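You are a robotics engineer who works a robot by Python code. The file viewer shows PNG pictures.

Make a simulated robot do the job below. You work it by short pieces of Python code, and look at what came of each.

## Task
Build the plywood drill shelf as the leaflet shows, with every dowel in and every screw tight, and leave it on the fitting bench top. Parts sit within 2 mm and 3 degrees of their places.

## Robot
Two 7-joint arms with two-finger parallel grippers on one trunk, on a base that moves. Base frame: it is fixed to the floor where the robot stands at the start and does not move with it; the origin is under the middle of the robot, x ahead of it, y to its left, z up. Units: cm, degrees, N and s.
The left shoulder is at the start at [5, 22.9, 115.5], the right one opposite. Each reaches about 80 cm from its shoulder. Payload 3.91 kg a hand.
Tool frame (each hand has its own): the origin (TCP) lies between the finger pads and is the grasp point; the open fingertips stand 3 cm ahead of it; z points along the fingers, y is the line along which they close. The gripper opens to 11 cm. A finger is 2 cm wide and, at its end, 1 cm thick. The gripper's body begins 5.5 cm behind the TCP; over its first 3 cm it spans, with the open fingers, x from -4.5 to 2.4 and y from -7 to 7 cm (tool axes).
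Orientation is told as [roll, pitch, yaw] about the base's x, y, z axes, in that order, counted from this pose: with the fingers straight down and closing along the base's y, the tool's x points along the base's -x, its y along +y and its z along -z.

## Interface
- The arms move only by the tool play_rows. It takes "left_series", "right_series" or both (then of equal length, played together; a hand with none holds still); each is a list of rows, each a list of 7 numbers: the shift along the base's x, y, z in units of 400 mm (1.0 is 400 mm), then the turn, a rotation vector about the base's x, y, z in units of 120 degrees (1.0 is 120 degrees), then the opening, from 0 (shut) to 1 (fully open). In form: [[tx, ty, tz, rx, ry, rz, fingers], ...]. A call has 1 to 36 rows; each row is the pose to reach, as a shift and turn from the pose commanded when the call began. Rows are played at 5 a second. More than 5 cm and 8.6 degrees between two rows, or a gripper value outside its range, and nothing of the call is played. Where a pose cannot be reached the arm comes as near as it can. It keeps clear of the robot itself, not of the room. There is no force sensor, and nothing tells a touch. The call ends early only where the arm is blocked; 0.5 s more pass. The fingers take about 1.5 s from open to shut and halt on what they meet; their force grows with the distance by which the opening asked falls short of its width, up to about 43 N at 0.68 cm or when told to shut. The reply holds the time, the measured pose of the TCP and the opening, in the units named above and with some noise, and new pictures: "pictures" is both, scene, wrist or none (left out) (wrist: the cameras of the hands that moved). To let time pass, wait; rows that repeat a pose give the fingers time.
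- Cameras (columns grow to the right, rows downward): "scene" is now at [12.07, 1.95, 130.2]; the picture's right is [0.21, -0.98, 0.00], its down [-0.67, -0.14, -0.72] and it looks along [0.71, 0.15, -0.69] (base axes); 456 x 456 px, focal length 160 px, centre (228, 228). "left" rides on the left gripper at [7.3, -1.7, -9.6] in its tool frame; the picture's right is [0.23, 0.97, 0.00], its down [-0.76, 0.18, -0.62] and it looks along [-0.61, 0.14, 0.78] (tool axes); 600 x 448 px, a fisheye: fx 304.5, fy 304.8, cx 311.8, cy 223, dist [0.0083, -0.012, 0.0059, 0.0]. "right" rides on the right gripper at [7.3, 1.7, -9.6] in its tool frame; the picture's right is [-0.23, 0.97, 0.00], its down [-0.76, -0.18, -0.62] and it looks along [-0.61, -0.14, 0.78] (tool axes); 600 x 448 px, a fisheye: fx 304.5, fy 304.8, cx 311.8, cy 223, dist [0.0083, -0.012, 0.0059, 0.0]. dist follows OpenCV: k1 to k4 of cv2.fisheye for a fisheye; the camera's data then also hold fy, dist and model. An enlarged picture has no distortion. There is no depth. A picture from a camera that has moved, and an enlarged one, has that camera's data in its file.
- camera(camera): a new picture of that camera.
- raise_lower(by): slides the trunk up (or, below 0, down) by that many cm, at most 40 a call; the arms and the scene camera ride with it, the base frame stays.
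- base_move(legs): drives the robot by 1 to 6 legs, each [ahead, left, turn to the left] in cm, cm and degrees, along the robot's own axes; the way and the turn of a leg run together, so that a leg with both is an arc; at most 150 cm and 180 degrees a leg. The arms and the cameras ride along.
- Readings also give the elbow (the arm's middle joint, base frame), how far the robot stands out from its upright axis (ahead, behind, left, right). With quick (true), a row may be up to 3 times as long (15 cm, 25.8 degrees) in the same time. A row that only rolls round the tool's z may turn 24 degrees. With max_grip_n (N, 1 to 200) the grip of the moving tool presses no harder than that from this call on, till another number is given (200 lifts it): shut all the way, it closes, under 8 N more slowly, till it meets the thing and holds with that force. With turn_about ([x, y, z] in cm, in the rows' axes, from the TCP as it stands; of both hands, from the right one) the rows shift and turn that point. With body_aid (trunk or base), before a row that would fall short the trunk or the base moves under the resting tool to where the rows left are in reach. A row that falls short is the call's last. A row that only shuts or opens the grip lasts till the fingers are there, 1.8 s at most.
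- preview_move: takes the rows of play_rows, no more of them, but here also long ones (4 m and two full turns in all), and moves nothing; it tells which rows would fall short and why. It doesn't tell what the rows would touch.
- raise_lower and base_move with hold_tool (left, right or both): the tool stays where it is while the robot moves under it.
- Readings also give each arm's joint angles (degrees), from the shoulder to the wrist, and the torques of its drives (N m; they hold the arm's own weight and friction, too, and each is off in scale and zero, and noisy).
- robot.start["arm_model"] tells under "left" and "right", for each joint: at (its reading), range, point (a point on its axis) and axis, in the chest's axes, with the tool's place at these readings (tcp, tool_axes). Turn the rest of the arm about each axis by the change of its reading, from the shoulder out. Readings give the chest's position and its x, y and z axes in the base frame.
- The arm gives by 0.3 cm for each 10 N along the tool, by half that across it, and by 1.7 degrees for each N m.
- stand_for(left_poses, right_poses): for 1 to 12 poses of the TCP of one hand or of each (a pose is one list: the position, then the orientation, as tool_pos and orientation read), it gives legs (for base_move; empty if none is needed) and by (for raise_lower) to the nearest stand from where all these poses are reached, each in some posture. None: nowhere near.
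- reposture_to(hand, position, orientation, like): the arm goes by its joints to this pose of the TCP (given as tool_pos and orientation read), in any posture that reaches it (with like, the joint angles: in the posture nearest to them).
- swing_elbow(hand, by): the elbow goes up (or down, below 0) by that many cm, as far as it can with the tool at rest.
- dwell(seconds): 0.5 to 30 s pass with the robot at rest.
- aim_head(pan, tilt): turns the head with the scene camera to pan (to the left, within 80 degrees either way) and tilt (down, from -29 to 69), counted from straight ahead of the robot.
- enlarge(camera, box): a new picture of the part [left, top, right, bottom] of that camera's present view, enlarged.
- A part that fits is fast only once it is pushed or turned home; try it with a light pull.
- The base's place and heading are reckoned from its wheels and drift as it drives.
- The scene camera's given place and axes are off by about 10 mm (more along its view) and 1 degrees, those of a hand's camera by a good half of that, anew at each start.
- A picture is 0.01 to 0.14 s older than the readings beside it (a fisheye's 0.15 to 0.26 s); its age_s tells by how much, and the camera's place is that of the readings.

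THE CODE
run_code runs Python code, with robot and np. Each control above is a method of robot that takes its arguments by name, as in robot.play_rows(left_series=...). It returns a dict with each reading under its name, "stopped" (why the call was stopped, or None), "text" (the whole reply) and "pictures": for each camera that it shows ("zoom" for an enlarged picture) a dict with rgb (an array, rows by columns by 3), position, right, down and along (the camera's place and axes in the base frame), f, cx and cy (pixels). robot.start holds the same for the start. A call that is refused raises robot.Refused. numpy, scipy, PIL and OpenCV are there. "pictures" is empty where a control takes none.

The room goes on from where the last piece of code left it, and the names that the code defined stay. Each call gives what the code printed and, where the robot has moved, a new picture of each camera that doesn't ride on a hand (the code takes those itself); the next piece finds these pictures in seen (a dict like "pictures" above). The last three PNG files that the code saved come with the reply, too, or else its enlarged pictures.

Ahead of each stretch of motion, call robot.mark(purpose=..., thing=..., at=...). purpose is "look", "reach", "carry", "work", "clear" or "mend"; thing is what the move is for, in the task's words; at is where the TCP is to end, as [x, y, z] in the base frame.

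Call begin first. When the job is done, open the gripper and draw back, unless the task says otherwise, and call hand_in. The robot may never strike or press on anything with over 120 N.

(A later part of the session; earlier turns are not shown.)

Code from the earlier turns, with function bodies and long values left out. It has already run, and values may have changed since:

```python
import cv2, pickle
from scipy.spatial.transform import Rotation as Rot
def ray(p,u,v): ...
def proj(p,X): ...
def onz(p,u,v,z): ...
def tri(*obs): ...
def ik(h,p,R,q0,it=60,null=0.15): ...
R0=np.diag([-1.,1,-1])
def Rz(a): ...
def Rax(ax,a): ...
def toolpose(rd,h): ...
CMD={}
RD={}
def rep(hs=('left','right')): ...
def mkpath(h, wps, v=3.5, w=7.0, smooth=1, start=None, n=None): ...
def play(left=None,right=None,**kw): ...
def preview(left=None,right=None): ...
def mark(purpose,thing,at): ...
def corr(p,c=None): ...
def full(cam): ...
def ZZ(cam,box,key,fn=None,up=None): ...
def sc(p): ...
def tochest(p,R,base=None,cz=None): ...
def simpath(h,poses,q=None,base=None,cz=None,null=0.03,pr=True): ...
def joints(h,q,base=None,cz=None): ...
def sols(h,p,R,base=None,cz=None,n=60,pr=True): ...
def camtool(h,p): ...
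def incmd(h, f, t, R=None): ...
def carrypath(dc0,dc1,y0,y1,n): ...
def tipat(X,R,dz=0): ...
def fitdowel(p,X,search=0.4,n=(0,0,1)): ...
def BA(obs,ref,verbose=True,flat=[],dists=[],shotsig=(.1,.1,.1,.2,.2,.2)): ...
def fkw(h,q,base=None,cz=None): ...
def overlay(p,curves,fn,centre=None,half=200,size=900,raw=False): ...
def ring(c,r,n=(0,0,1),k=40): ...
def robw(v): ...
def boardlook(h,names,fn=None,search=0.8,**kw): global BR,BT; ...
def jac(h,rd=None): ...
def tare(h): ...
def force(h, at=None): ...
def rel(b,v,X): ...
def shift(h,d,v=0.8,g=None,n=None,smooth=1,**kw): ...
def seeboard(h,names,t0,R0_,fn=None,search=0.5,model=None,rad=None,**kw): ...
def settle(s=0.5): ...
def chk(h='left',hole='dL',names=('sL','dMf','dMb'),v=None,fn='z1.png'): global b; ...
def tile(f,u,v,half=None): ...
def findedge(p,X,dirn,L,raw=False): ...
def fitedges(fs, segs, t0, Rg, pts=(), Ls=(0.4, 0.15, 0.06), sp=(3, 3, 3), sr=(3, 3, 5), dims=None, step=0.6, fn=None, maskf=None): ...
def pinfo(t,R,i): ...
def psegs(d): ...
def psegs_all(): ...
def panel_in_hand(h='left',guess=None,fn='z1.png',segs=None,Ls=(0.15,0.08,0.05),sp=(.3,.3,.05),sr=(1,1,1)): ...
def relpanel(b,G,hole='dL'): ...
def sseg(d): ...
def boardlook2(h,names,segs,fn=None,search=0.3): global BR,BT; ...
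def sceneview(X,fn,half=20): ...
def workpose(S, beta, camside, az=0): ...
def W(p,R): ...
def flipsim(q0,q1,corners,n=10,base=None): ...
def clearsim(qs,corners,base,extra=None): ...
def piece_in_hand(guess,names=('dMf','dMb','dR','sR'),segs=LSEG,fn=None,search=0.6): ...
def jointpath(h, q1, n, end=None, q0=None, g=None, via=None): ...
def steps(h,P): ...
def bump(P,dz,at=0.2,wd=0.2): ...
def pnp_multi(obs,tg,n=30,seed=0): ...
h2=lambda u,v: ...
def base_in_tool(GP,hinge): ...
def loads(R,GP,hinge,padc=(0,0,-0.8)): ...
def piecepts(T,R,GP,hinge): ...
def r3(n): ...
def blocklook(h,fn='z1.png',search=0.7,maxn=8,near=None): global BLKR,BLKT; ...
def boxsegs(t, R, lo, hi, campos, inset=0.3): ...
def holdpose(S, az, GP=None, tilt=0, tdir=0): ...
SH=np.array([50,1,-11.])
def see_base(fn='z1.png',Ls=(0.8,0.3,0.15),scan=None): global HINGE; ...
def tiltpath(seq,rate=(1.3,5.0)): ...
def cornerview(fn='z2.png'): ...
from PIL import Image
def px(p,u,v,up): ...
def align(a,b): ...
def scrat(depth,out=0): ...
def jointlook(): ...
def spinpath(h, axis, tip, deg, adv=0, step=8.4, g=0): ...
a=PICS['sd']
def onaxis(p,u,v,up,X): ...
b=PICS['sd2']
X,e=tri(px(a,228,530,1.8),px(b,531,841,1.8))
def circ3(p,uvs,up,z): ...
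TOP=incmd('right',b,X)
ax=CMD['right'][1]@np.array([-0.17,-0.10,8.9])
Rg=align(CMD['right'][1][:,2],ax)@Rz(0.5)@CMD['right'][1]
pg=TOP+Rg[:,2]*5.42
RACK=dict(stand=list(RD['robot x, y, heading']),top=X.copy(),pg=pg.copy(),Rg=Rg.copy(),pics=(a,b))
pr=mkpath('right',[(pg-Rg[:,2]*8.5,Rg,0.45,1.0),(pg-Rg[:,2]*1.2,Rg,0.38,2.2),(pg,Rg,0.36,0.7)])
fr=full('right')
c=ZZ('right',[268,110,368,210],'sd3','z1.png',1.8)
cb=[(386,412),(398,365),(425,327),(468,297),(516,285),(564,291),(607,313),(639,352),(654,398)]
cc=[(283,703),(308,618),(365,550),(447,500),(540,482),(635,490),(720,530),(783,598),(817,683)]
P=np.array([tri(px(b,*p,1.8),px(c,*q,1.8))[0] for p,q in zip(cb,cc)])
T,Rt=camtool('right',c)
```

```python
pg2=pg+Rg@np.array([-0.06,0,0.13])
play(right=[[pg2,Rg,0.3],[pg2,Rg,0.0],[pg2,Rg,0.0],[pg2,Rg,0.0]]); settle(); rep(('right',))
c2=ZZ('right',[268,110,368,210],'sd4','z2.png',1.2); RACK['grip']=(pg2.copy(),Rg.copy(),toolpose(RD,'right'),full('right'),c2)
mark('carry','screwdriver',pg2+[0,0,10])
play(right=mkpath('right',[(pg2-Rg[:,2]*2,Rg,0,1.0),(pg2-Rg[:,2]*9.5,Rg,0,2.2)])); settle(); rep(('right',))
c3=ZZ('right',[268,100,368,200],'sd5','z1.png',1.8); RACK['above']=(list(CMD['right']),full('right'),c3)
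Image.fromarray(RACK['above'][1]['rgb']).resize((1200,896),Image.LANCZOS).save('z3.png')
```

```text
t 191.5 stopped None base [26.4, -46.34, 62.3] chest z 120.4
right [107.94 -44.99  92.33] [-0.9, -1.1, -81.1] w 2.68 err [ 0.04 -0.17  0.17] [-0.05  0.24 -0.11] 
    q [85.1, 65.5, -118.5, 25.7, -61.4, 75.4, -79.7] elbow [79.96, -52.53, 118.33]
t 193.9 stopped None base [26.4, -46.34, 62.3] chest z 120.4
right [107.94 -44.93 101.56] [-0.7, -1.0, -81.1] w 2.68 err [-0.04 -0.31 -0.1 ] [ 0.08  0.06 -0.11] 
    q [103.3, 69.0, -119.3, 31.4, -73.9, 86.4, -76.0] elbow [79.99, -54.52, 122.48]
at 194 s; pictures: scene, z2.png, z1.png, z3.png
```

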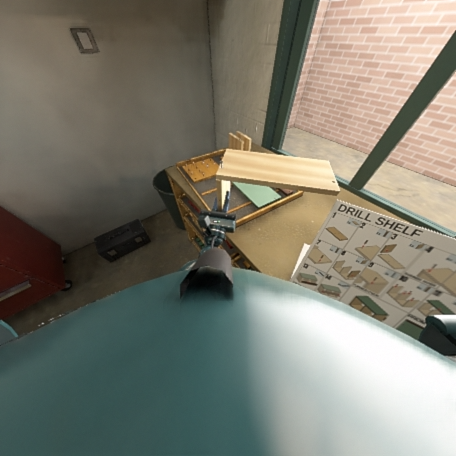

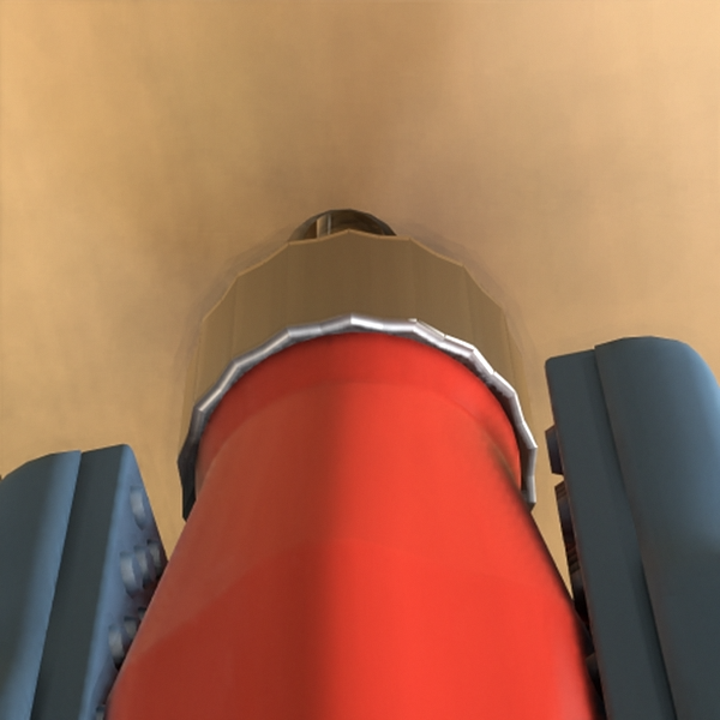

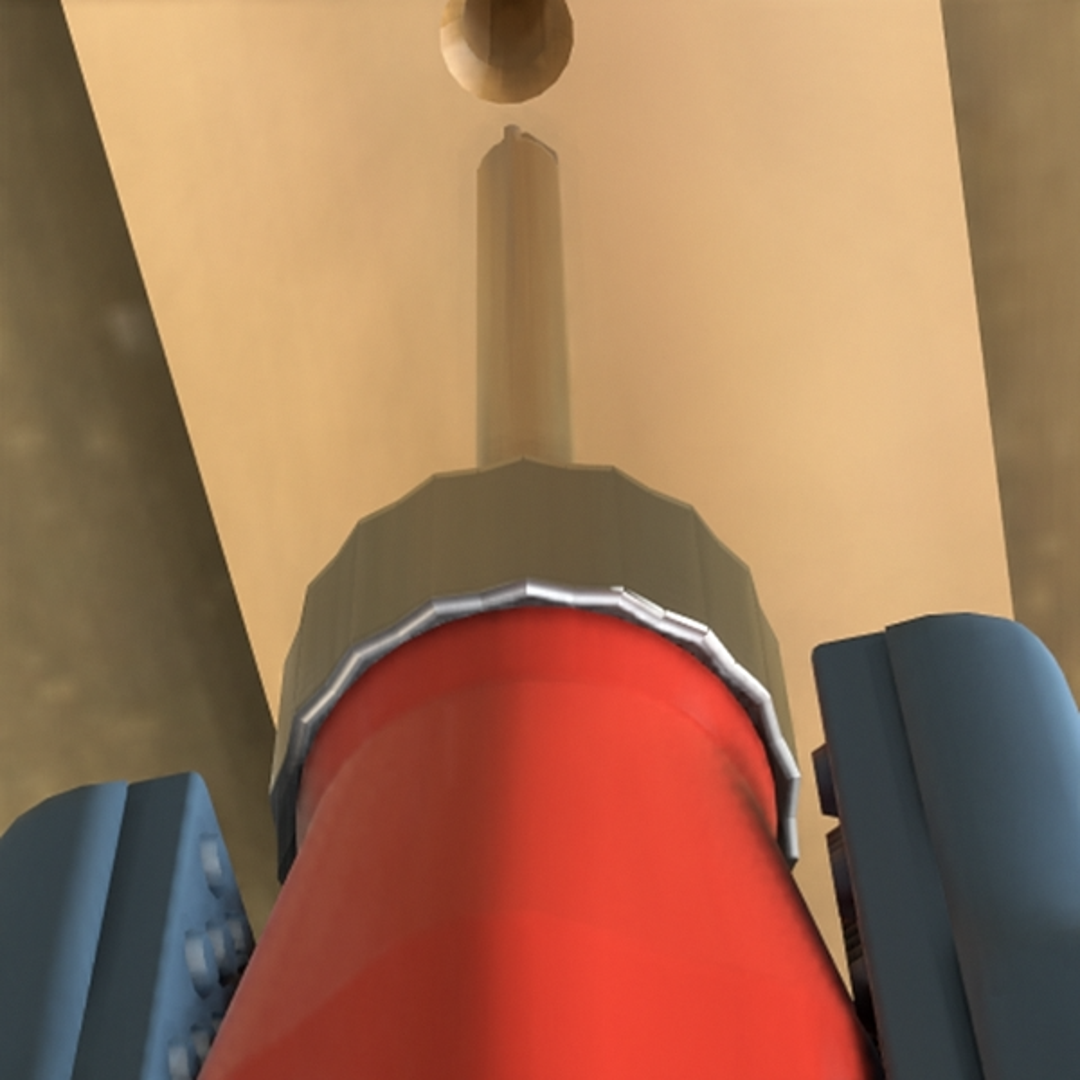

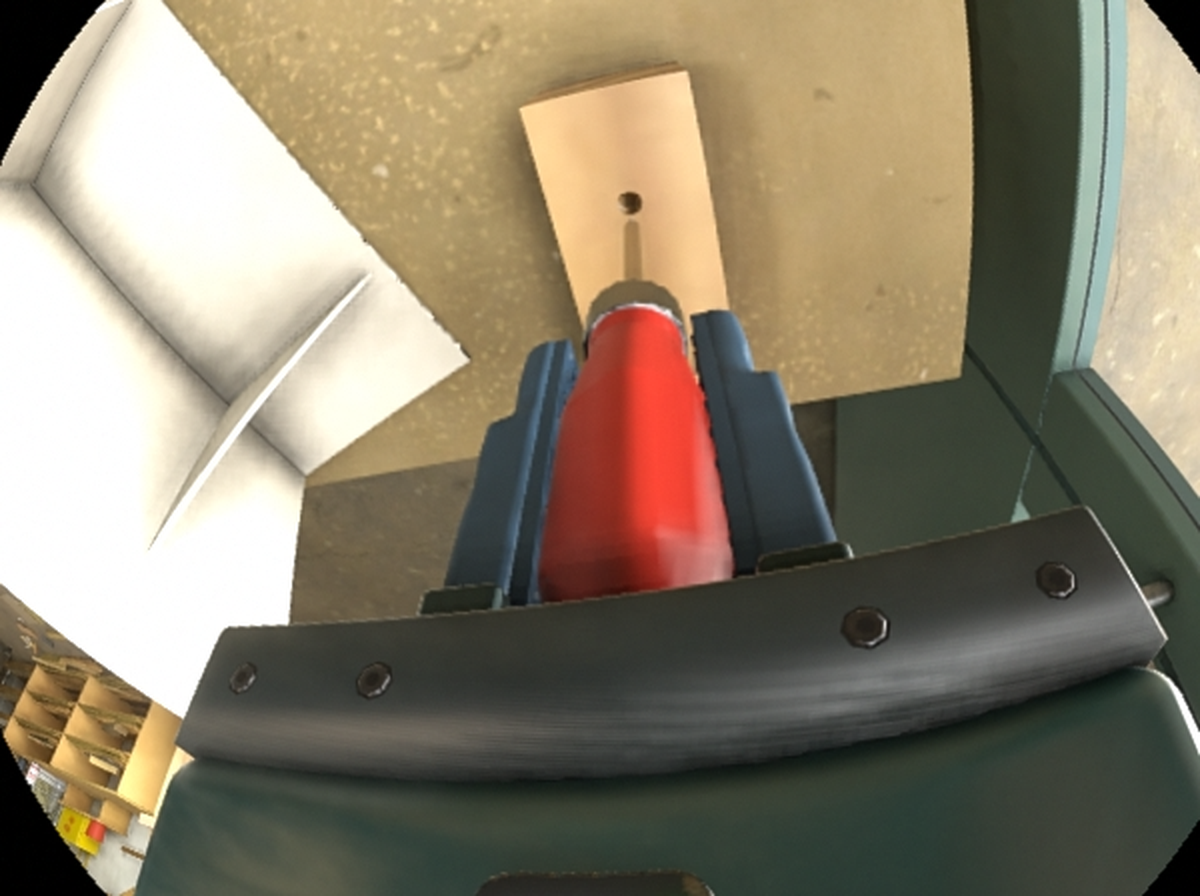

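```python
T,Rt=camtool('right',c3)
o,d=ray(*px(c3,516,165,1.8)); ot,dt=Rt.T@(o-T),Rt.T@d
print([ (ot+dt*(z-ot[2])/dt[2]).round(2) for z in (12.5,13,13.5,14)])
RACK['hole']=circ3(c3,[(441,35),(452,75),(478,97),(510,103),(545,90),(568,62),(574,25)],1.8,85.0); print(RACK['hole'])
Sw,_=W(np.array(SH,float),np.eye(3))
for dz in (0,-2,-4):
    for yaw in (-60,):
        q,e,a_=ik('right',*tochest(Sw+[0,0,1.65+14+1.5+dz],Rz(yaw)@R0),np.array([125,0,-103,51,-55,102,0.]),null=0); print(dz,q.round(0),e,joints('right',q)[1].round(0))
_=sols('right',Sw+[0,0,17.1],Rz(-60)@R0,n=40)
```

```text
[array([ 0.34, -0.01, 12.5 ]), array([ 0.18, -0.04, 13.  ]), array([ 0.02, -0.07, 13.5 ]), array([-0.13, -0.1 , 14.  ])]
[107.902 -45.008   0.547]
0 [ 125.   -1. -102.   51.  -55.  103.   -6.] 4.068100167759115e-14 [ 59. -29. 138.]
-2 [ 124.    1. -103.   55.  -56.  100.   -4.] 1.2142104744022787e-14 [ 60. -29. 137.]
-4 [ 122.    2. -103.   59.  -57.   97.   -3.] 4.794569825980851e-15 [ 61. -29. 137.]
[ 130.   -2. -115.   51.  136.  -98.  170.] margin 2 elbow [ 57. -30. 140.] leaf 36
[112.  -1. -75.  51. -81. 115.  -1.] margin 0 elbow [ 60. -26. 133.] leaf 31
[ 135.   -5. -126.   51.  -33.   95.  -14.] margin 18 elbow [ 56. -31. 141.] leaf 37
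at 194 s; pictures: none, as the robot has not moved
```

```python
BIT=np.array([-0.1,-0.1,14.2])
RD0=Rz(-28)@R0
hv=Sw+[0.3,0.1,1.65+2.2]-RD0@BIT
pr=mkpath('right',[([101,-42,116],Rz(-75)@R0,0),([86,-30,127],Rz(-60)@R0,0),(hv+[4,-3,1.5],Rz(-32)@R0,0),(hv,RD0,0,2.0)],v=4.5,w=8,smooth=2)
print(len(pr)); _=simpath('right',pr[::3]); print(preview(right=pr))
```

```text
23
right [107.4 -44.4 102.8] [  99.   72. -102.   36.  -86.   91.  -73.] e 0.00 0.0 elbow [ 80. -56. 122.]
right [102.3 -42.4 113.2] [109.  78. -90.  57. -97. 108. -64.] e 0.00 0.0 elbow [ 79. -59. 123.]
right [ 94.2 -36.5 121. ] [ 127.   74. -101.   72.  -88.  115.  -52.] e 0.60 1.8 elbow [ 79. -59. 126.]
right [ 85.1 -29.3 126.7] [ 139.   62. -112.   78.  -73.  115.  -43.] e 0.31 0.9 elbow [ 78. -55. 132.]
right [ 74.8 -21.3 127.7] [ 130.   50. -100.   83.  -66.  114.  -32.] e 0.00 0.0 elbow [ 77. -48. 134.]
right [ 64.5 -13.3 128.3] [127.  33. -97.  78. -62. 109. -28.] e 0.00 0.0 elbow [ 72. -40. 137.]
right [ 54.4  -5.5 128.8] [125.  11. -96.  60. -61. 108. -33.] e 0.00 0.0 elbow [ 64. -32. 138.]
right [ 49.4  -1.7 127.6] [122.  -0. -95.  49. -62. 107. -38.] e 0.00 0.0 elbow [ 59. -28. 137.]
every row is in reach
at 194 s; pictures: scene
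```

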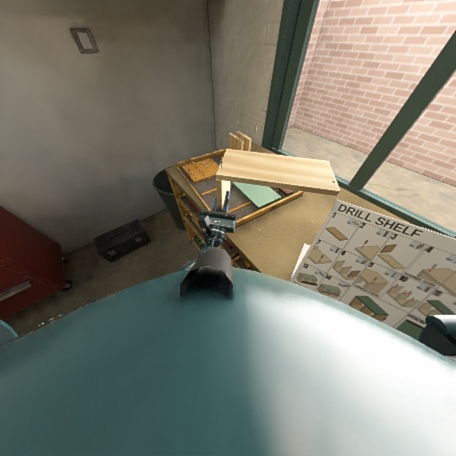

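```python
def lean(R,az,deg): return Rax([np.sin(np.radians(az)),-np.cos(np.radians(az)),0],deg)@R
print(lean(R0,30,15)[:,2])
pr=mkpath('right',[([102,-42,115],lean(Rz(-75)@R0,10,8),0),([87,-29,126],lean(Rz(-60)@R0,30,15),0),(hv+[5,-3,1.5],lean(Rz(-32)@R0,70,4),0),(hv,RD0,0,2.0)],v=4.5,w=8,smooth=2)
print(preview(right=pr))
mark('carry','screwdriver',hv)
play(right=pr); settle(); rep()
def bitlook(half=16):
    a=ZZ('right',[266,70,366,170],'r1','z1.png',1.8)
    fs=full('scene'); u,v=proj(corr(fs),CMD['right'][0]+CMD['right'][1]@BIT+[0,0,-1.2])[0]; c=ZZ('scene',[u-half,v-half,u+half,v+half],'s1','z2.png',2); return a,c
a,c=bitlook(20)
```

```text
[ 0.224  0.129 -0.966]
every row is in reach
t 199.4 stopped None base [26.4, -46.34, 62.3] chest z 120.36
left [49.19 -0.82 98.03] [-177.6, 69.9, 52.8] w 1.46 err [0.02 0.07 0.08] [0. 0. 0.] 
    q [12.1, 9.3, -47.4, 94.3, -101.0, -37.5, -73.0] elbow [8.75, -23.01, 90.56]
right [ 48.83  -1.47 127.29] [0.0, 0.1, -28.0] w 2.68 err [-0.19 -0.1  -0.16] [ 0.05  0.09 -0.  ] 
    q [123.4, -0.5, -97.7, 49.2, -59.2, 105.7, -37.8] elbow [58.98, -28.43, 137.13]
at 199 s; pictures: scene, z1.png, z2.png
```

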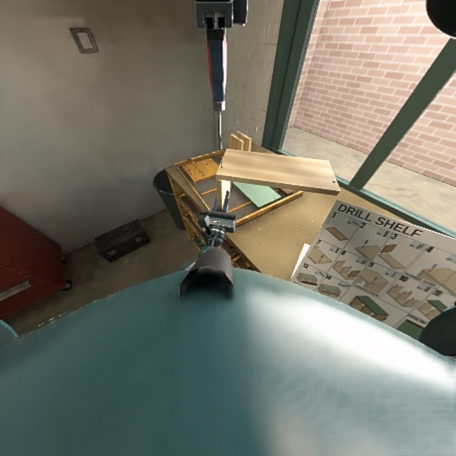

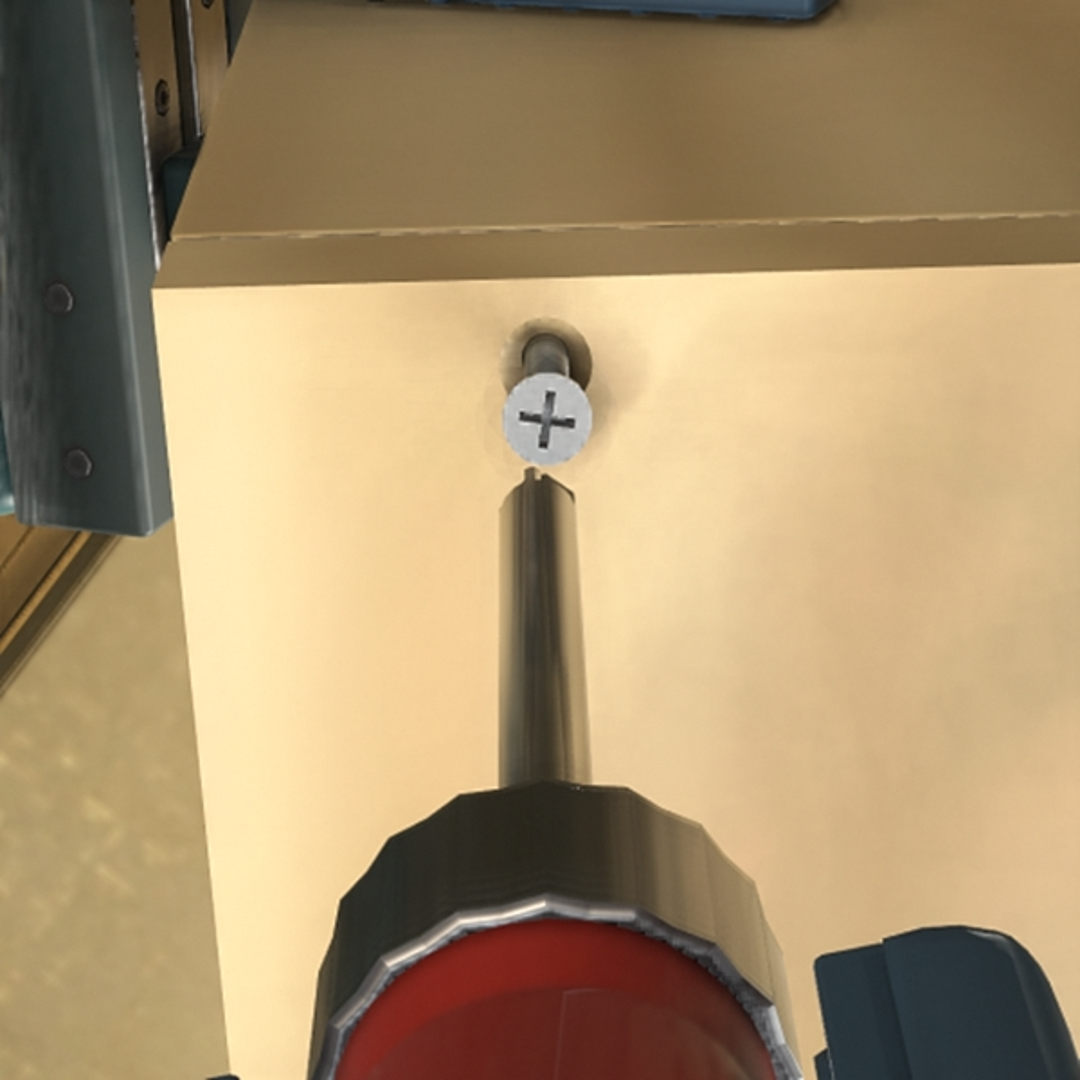

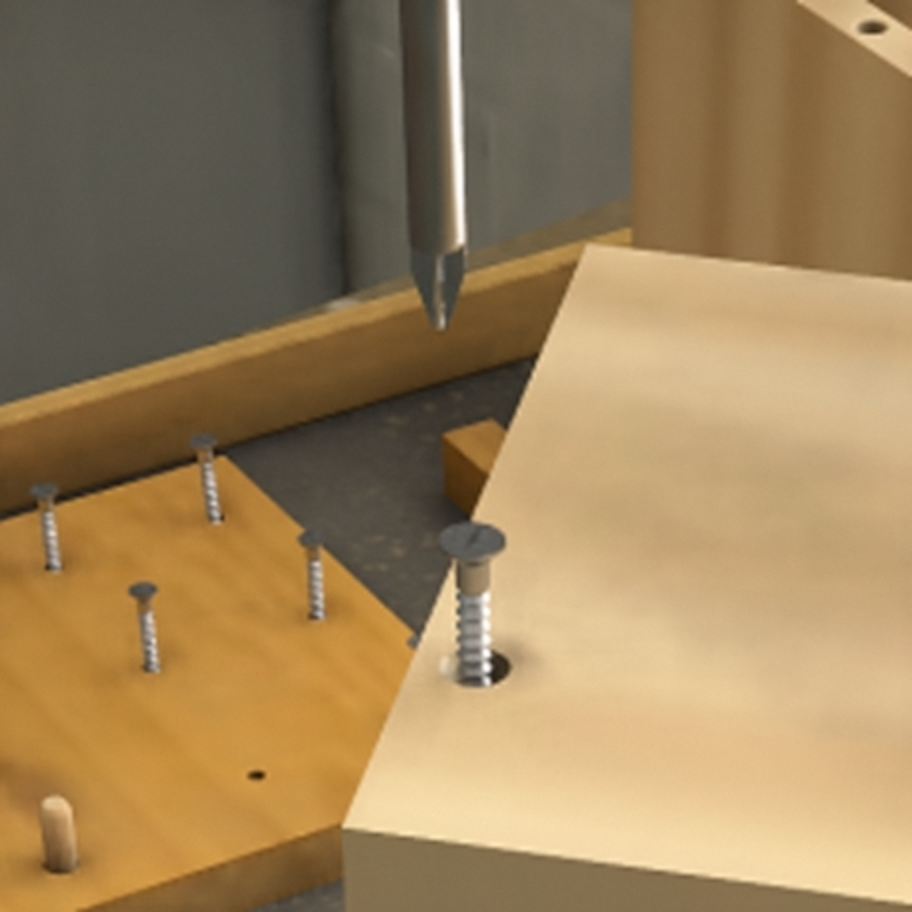

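```python
T,Rt=camtool('right',a)
E,e=tri(px(a,538,511,1.8),px(c,438,247,2)); print('shaft end',E,e,Rt.T@(E-T))
Hd,e=tri(px(a,547,419,1.8),px(c,472,540,2)); print('head',Hd,e,Rt.T@(Hd-T))
Cs,e=tri(px(a,546,363,1.8),px(c,476,667,2)); print('csink',Cs,e,Rt.T@(Cs-T), Hd-Cs)
o,d=ray(*px(c,441,329,2)); s_=((E-o)[:2]@d[:2])/(d[:2]@d[:2]); print('tip below shaft end',(o+d*s_)-E)
def dirz(p,p1,p2,up,z): v=onz(*px(p,*p1,up),z)-onz(*px(p,*p2,up),z); return np.degrees(np.arctan2(v[1],v[0]))
print('cross',dirz(a,(551,392),(543,448),1.8,Hd[2]),dirz(a,(574,424),(520,415),1.8,Hd[2]),'tool x',np.degrees(np.arctan2(Rt[1,0],Rt[0,0])))
print('bit wing',dirz(a,(531,469),(538,511),1.8,E[2]))
print('head dia',np.linalg.norm(onz(*px(a,503,419,1.8),Hd[2])-onz(*px(a,592,419,1.8),Hd[2])),'shaft',np.linalg.norm(onz(*px(a,499,511,1.8),E[2])-onz(*px(a,576,511,1.8),E[2])))
```

```text
shaft end [ 48.755  -1.537 114.602] [0.063, 0.063] [ 0.288 -0.03  12.719]
head [ 49.007  -1.633 111.319] [0.082, 0.082] [ 0.016  0.006 16.002]
csink [ 48.996  -1.613 109.749] [0.068, 0.068] [ 0.032  0.02  17.572] [ 0.011 -0.02   1.57 ]
tip below shaft end [-0.057  0.027 -0.895]
cross 131.63750431684258 40.427501244592435 tool x 152.09008242577954
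bit wing 149.57595936533235
head dia 0.765271946058809 shaft 0.5879591896130055
at 199 s; pictures: none, as the robot has not moved
```

```python
s=ZZ('scene',[160,10,280,130],'s2'); s2=ZZ('scene',[180,85,256,161],'s3')
def draw(p,segs,fn,up=2,col=(0,255,0)):
    im=cv2.resize(p['rgb'],None,fx=up,fy=up,interpolation=cv2.INTER_CUBIC).copy()
    for A,B in segs:
        uv=(proj(corr(p),np.linspace(A,B,20))+0.5)*up-0.5
        for u,v in uv: cv2.circle(im,(int(round(u)),int(round(v))),1,col,-1)
    Image.fromarray(im).save(fn)
tw=lambda v: T+Rt@np.array(v,float)
segs=[(tw([x,-2.35,-4]),tw([x,-2.35,3])) for x in(-1,1)]+[(tw([x,0,5]),tw([x,0,12.7])) for x in(-.3,.3)]+[(tw([x,0,3.7]),tw([x,0,5])) for x in(-1.28,1.28)]
draw(s,segs,'z1.png',2.4); draw(s2,segs,'z2.png',2.4)
```

```text
at 199 s; pictures: z1.png, z2.png
```

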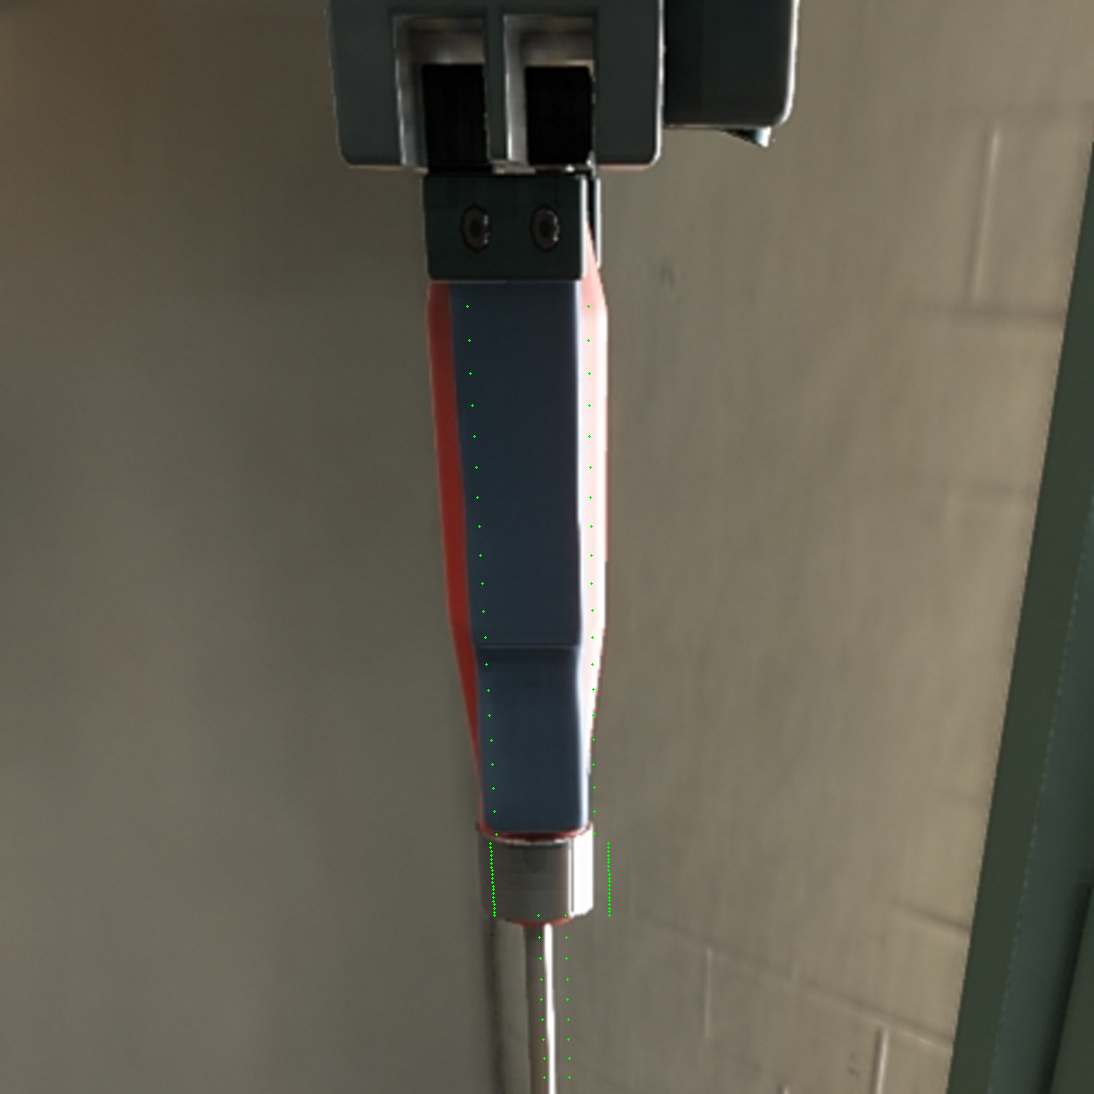

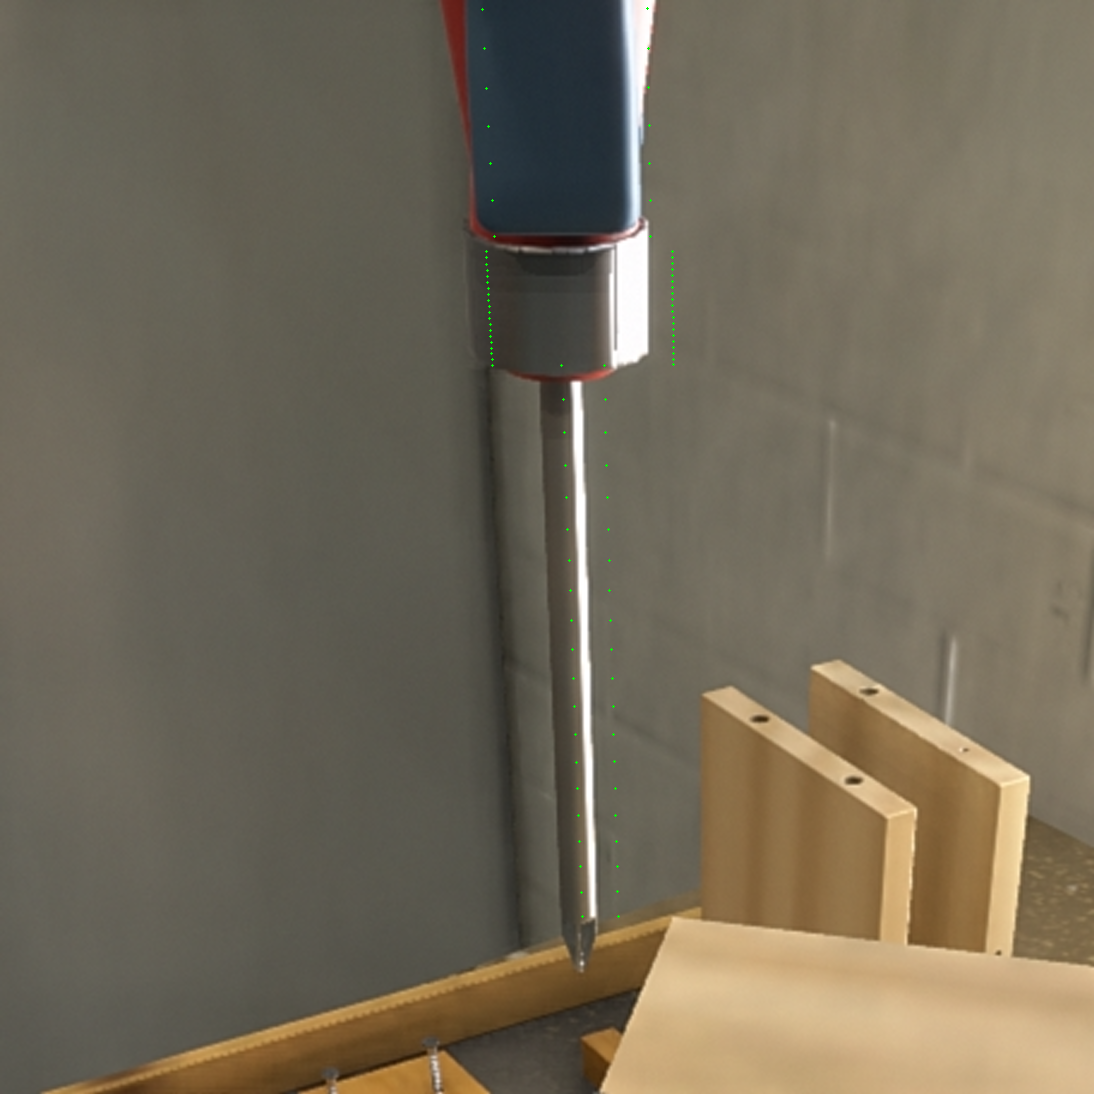

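```python
BIT=np.array([0.17,-0.04,13.65])
p0,Rc,_=CMD['right']
HEAD=p0+Rc@BIT+Rc@np.array([-0.27,0.035,2.39])
NRM=Rz(62.3-56)@np.array([0.019,-0.015,1]); NRM/=np.linalg.norm(NRM)
Re=align([0,0,-1],-NRM)@Rz(-48.5)@R0
def bitat(depth,R=None,off=(0,0,0)): R=Re if R is None else R; return HEAD+np.array(off)-NRM*depth-R@BIT
tare('right'); tare('left')
play(right=mkpath('right',[(bitat(-0.35),Re,0)],v=0.6,w=7)); settle(); rep(('right',))
a,c=bitlook(12)
```

```text
t 201.3 stopped None base [26.4, -46.34, 62.3] chest z 120.38
right [ 49.49  -1.86 125.33] [-0.4, 1.2, -48.4] w 2.68 err [-0.04 -0.16 -0.07] [-0.1  -0.08  0.1 ] 
    q [124.0, 3.1, -101.8, 56.1, -55.8, 100.1, -16.2] elbow [60.82, -29.21, 137.49]
at 201 s; pictures: scene, z1.png, z2.png
```

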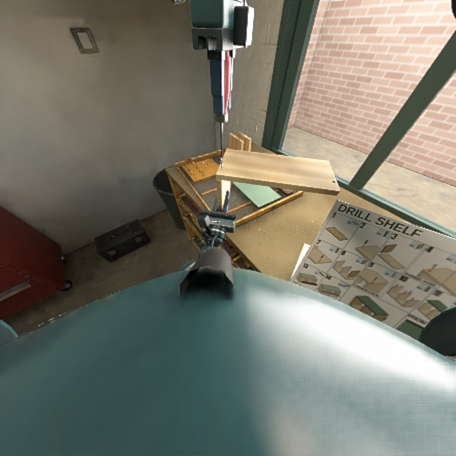

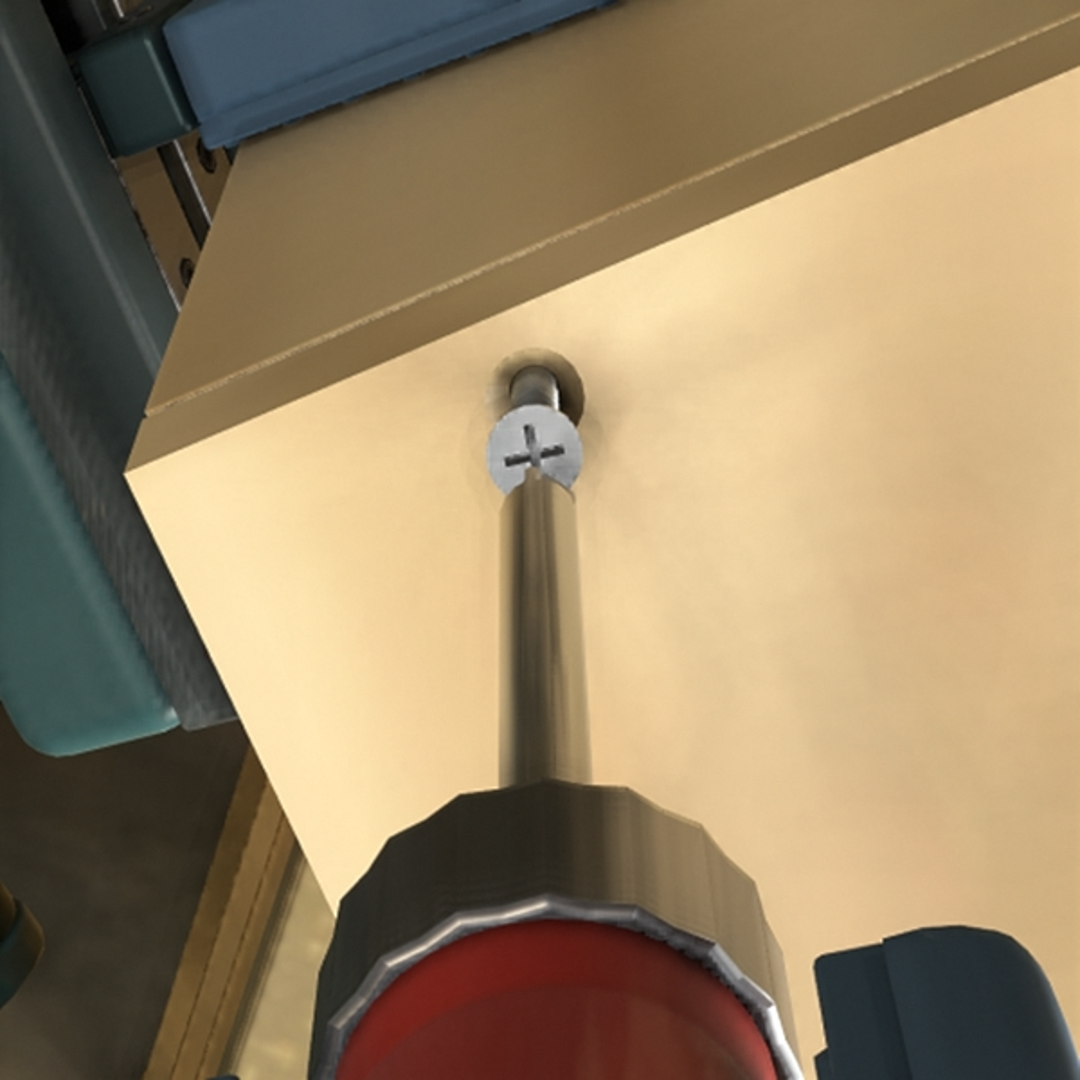

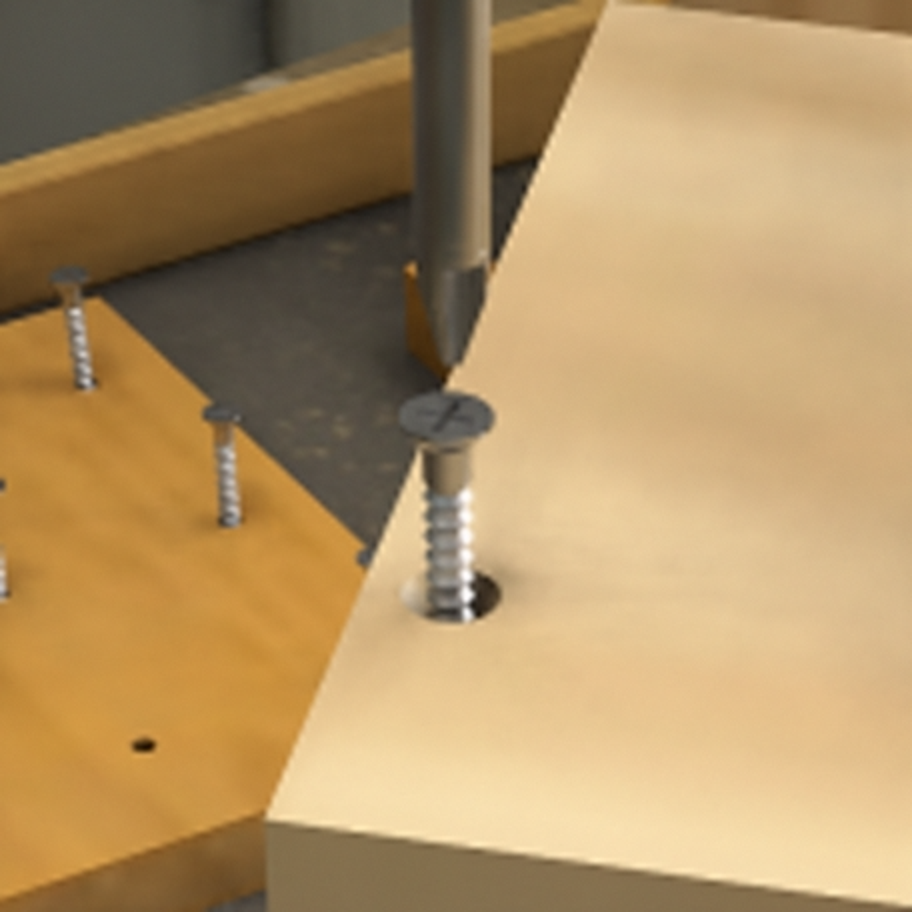

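```python
HEAD=HEAD+Rz(62.3)@np.array([0,0.05,0])
mark('work','screw',bitat(0.9))
play(right=mkpath('right',[(bitat(0.9),Re,0)],v=0.35)); settle(); rep(); print('F',force('right',BIT),force('left'))
def bitlook(half=14,X=None):
    a=ZZ('right',[266,70,366,170],'r1','z1.png',1.5)
    fs=full('scene'); u,v=proj(corr(fs),Sw+[0.3,0,0.5] if X is None else X)[0]; c=ZZ('scene',[u-half,v-half,u+half,v+half],'s1','z2.png',2); return a,c
a,c=bitlook(16)
```

```text
t 203.1 stopped None base [26.4, -46.34, 62.3] chest z 120.38
left [49.19 -0.91 97.93] [-177.7, 70.0, 52.7] w 1.46 err [ 0.02 -0.02 -0.02] [-0.1   0.03 -0.01] 
    q [12.0, 9.4, -47.5, 94.0, -101.2, -37.7, -72.6] elbow [8.75, -23.01, 90.56]
right [ 49.42  -1.93 124.35] [-0.4, 1.3, -48.6] w 2.68 err [-0.04 -0.27  0.2 ] [-0.03 -0.02 -0.1 ] 
    q [123.3, 3.7, -101.9, 57.8, -56.2, 98.8, -15.4] elbow [61.04, -29.36, 136.69]
F [-0.356  0.588 -6.15 ] [ 1.12  -0.619  8.889]
at 203 s; pictures: scene, z1.png, z2.png
```

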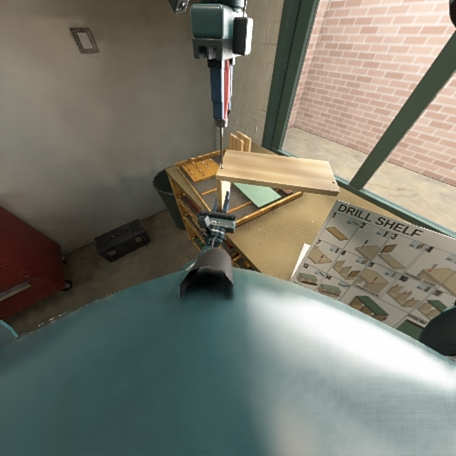

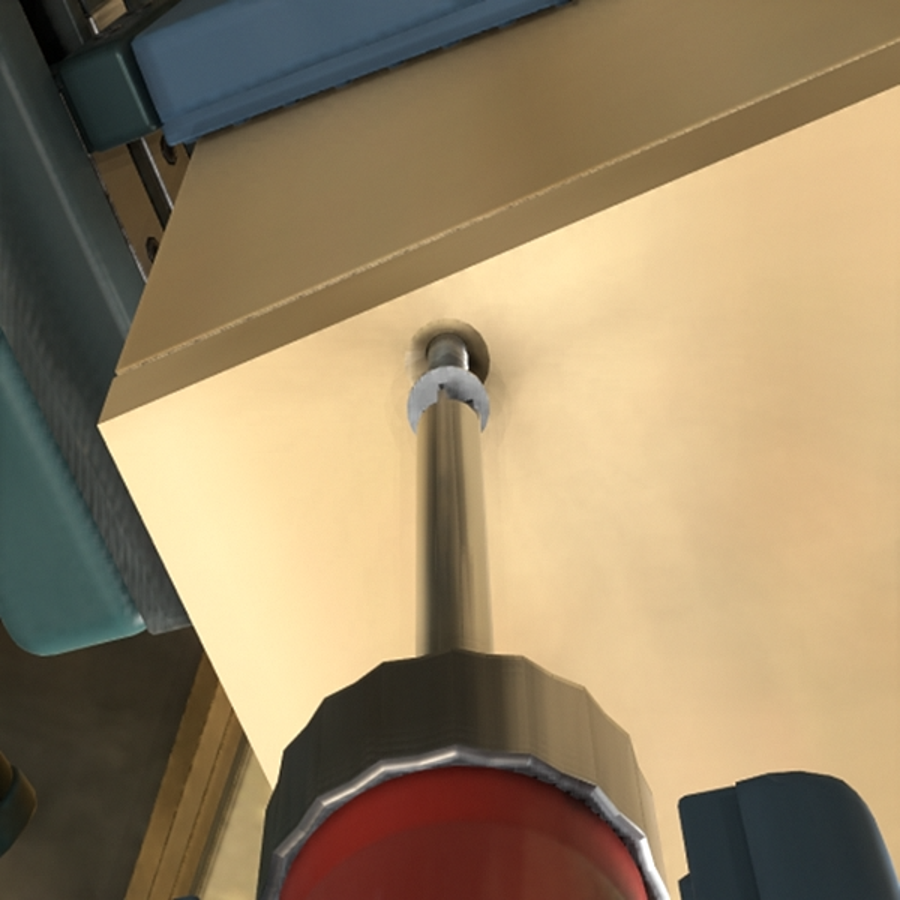

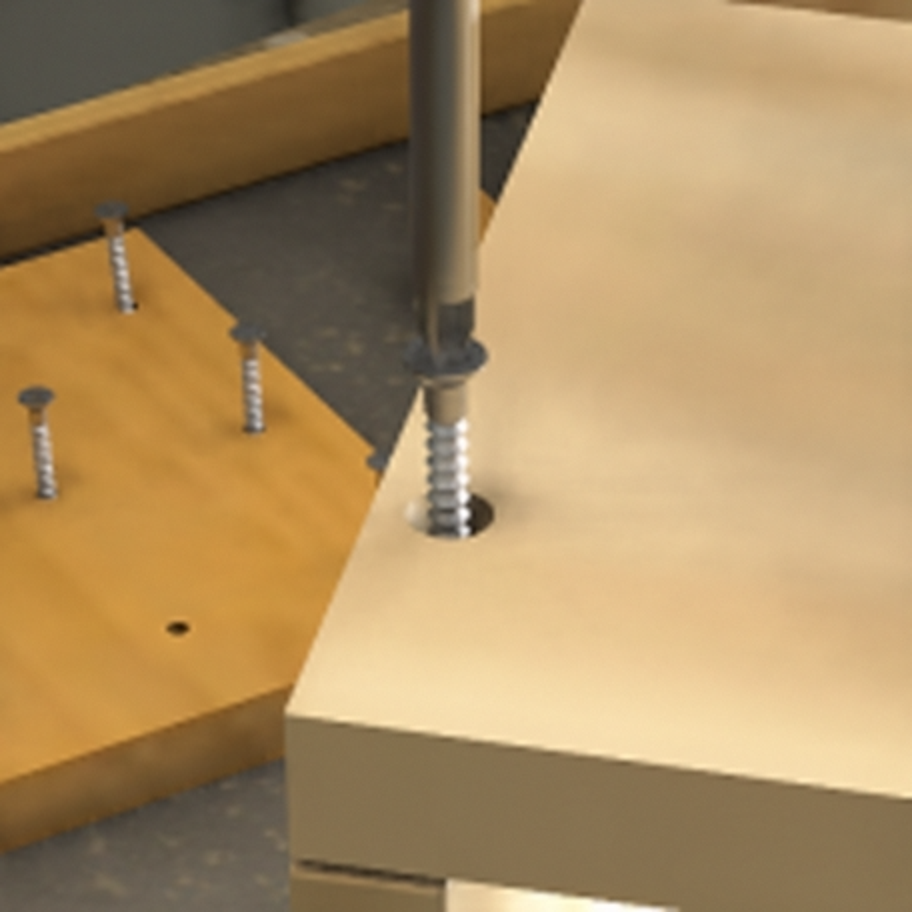

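```python
def strokes(seq,h='right',step=22,start=None,comp=True):
    # seq: (degrees clockwise, advance in cm); the bit's tip stays on its line
    p0,Rc,_=start or CMD[h]; X=p0+Rc@BIT; z=Rc[:,2].copy(); th=0; d=0; out=[]
    for deg,adv in seq:
        n=max(int(np.ceil(abs(deg)/step)),int(np.ceil(abs(adv)/0.4)),1)
        for k in range(1,n+1):
            R=Rc@Rz(th+deg*k/n); out.append([X+z*(d+adv*k/n)-(R if comp else Rc)@BIT,R,0])
        th+=deg; d+=adv
    return out
def tq(): print('J7 %.0f'%RD['right_joint angles'][6],'tq7',RD['right_joint torques'][6],'z',RD['right_tool_pos'][2],'Fr',force('right',BIT).round(1),'Fl',force('left').round(1),'yaw err %.1f'%np.degrees(Rot.from_matrix(CMD['right'][1].T@toolpose(RD,'right')[1]).as_rotvec()[2]))
tq()
try: play(right=strokes([(172,0.35)]))
except robot.Refused as e: print('refused',e)
settle(); rep(); tq(); a,c=bitlook(16)
```

```text
J7 -15 tq7 0.04 z 124.35 Fr [-0.4  0.6 -6.2] Fl [ 1.1 -0.6  8.9] yaw err 0.1
t 205.8 stopped None base [26.4, -46.34, 62.3] chest z 120.48
left [49.18 -0.89 97.85] [-177.7, 70.0, 52.6] w 1.46 err [ 0.01  0.   -0.1 ] [-0.1   0.03 -0.11] 
    q [12.1, 9.5, -47.7, 93.8, -101.3, -37.7, -72.2] elbow [8.66, -22.77, 90.71]
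right [ 49.14  -1.61 124.27] [0.1, -1.7, 139.5] w 2.68 err [-0.02 -0.13  0.46] [ 0.29  0.18 -0.  ] 
    q [135.5, -2.6, -127.8, 57.6, -31.4, 88.6, 146.5] elbow [56.98, -31.17, 141.79]
J7 146 tq7 0.15 z 124.27 Fr [ 1.2  1.7 -9.5] Fl [-0.1 -2.  12.1] yaw err -0.0
at 206 s; pictures: scene, z1.png, z2.png
```

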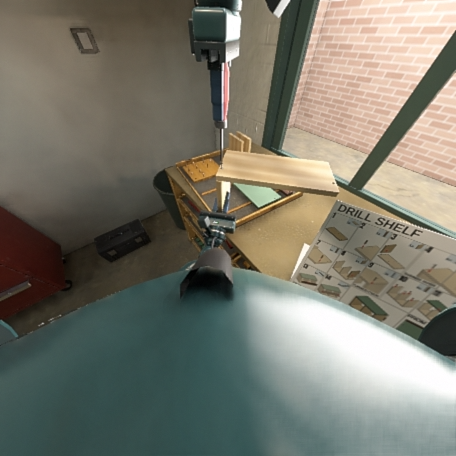

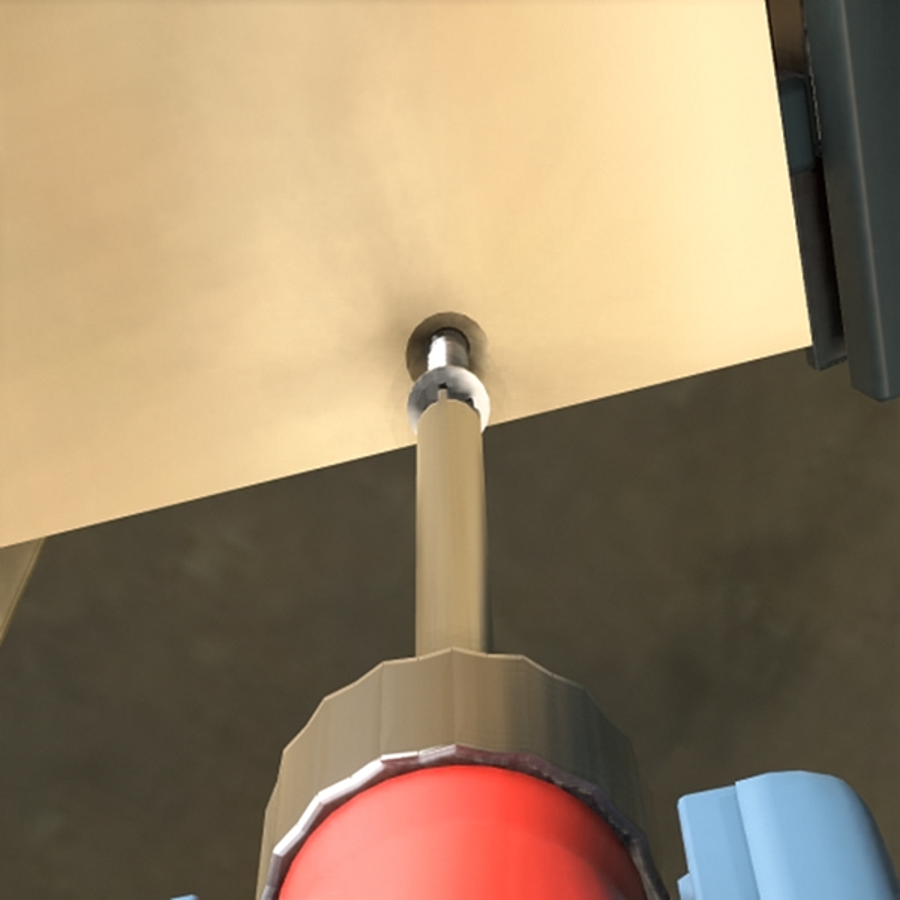

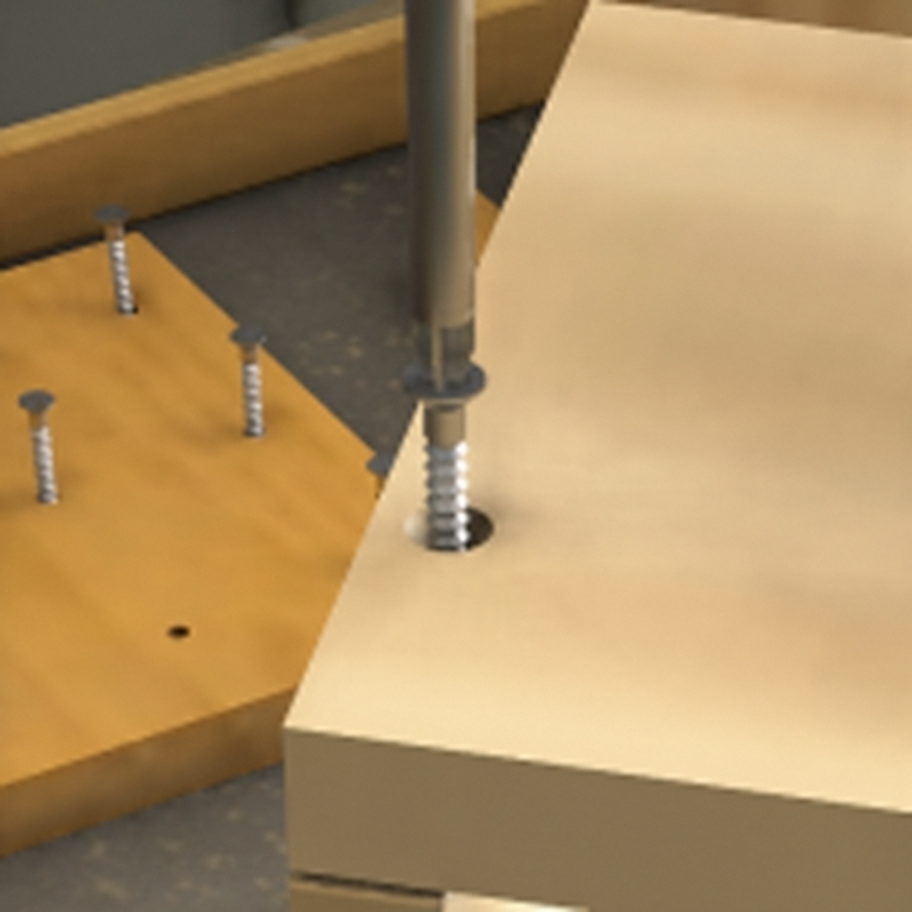

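```python
play(right=strokes([(-130,0)])); settle(); tq(); a,c=bitlook(16)
```

```text
J7 25 tq7 0.01 z 124.28 Fr [-0.2  1.3 -9.8] Fl [ 0.1 -1.3 11. ] yaw err 0.3
at 208 s; pictures: scene, z1.png, z2.png
```

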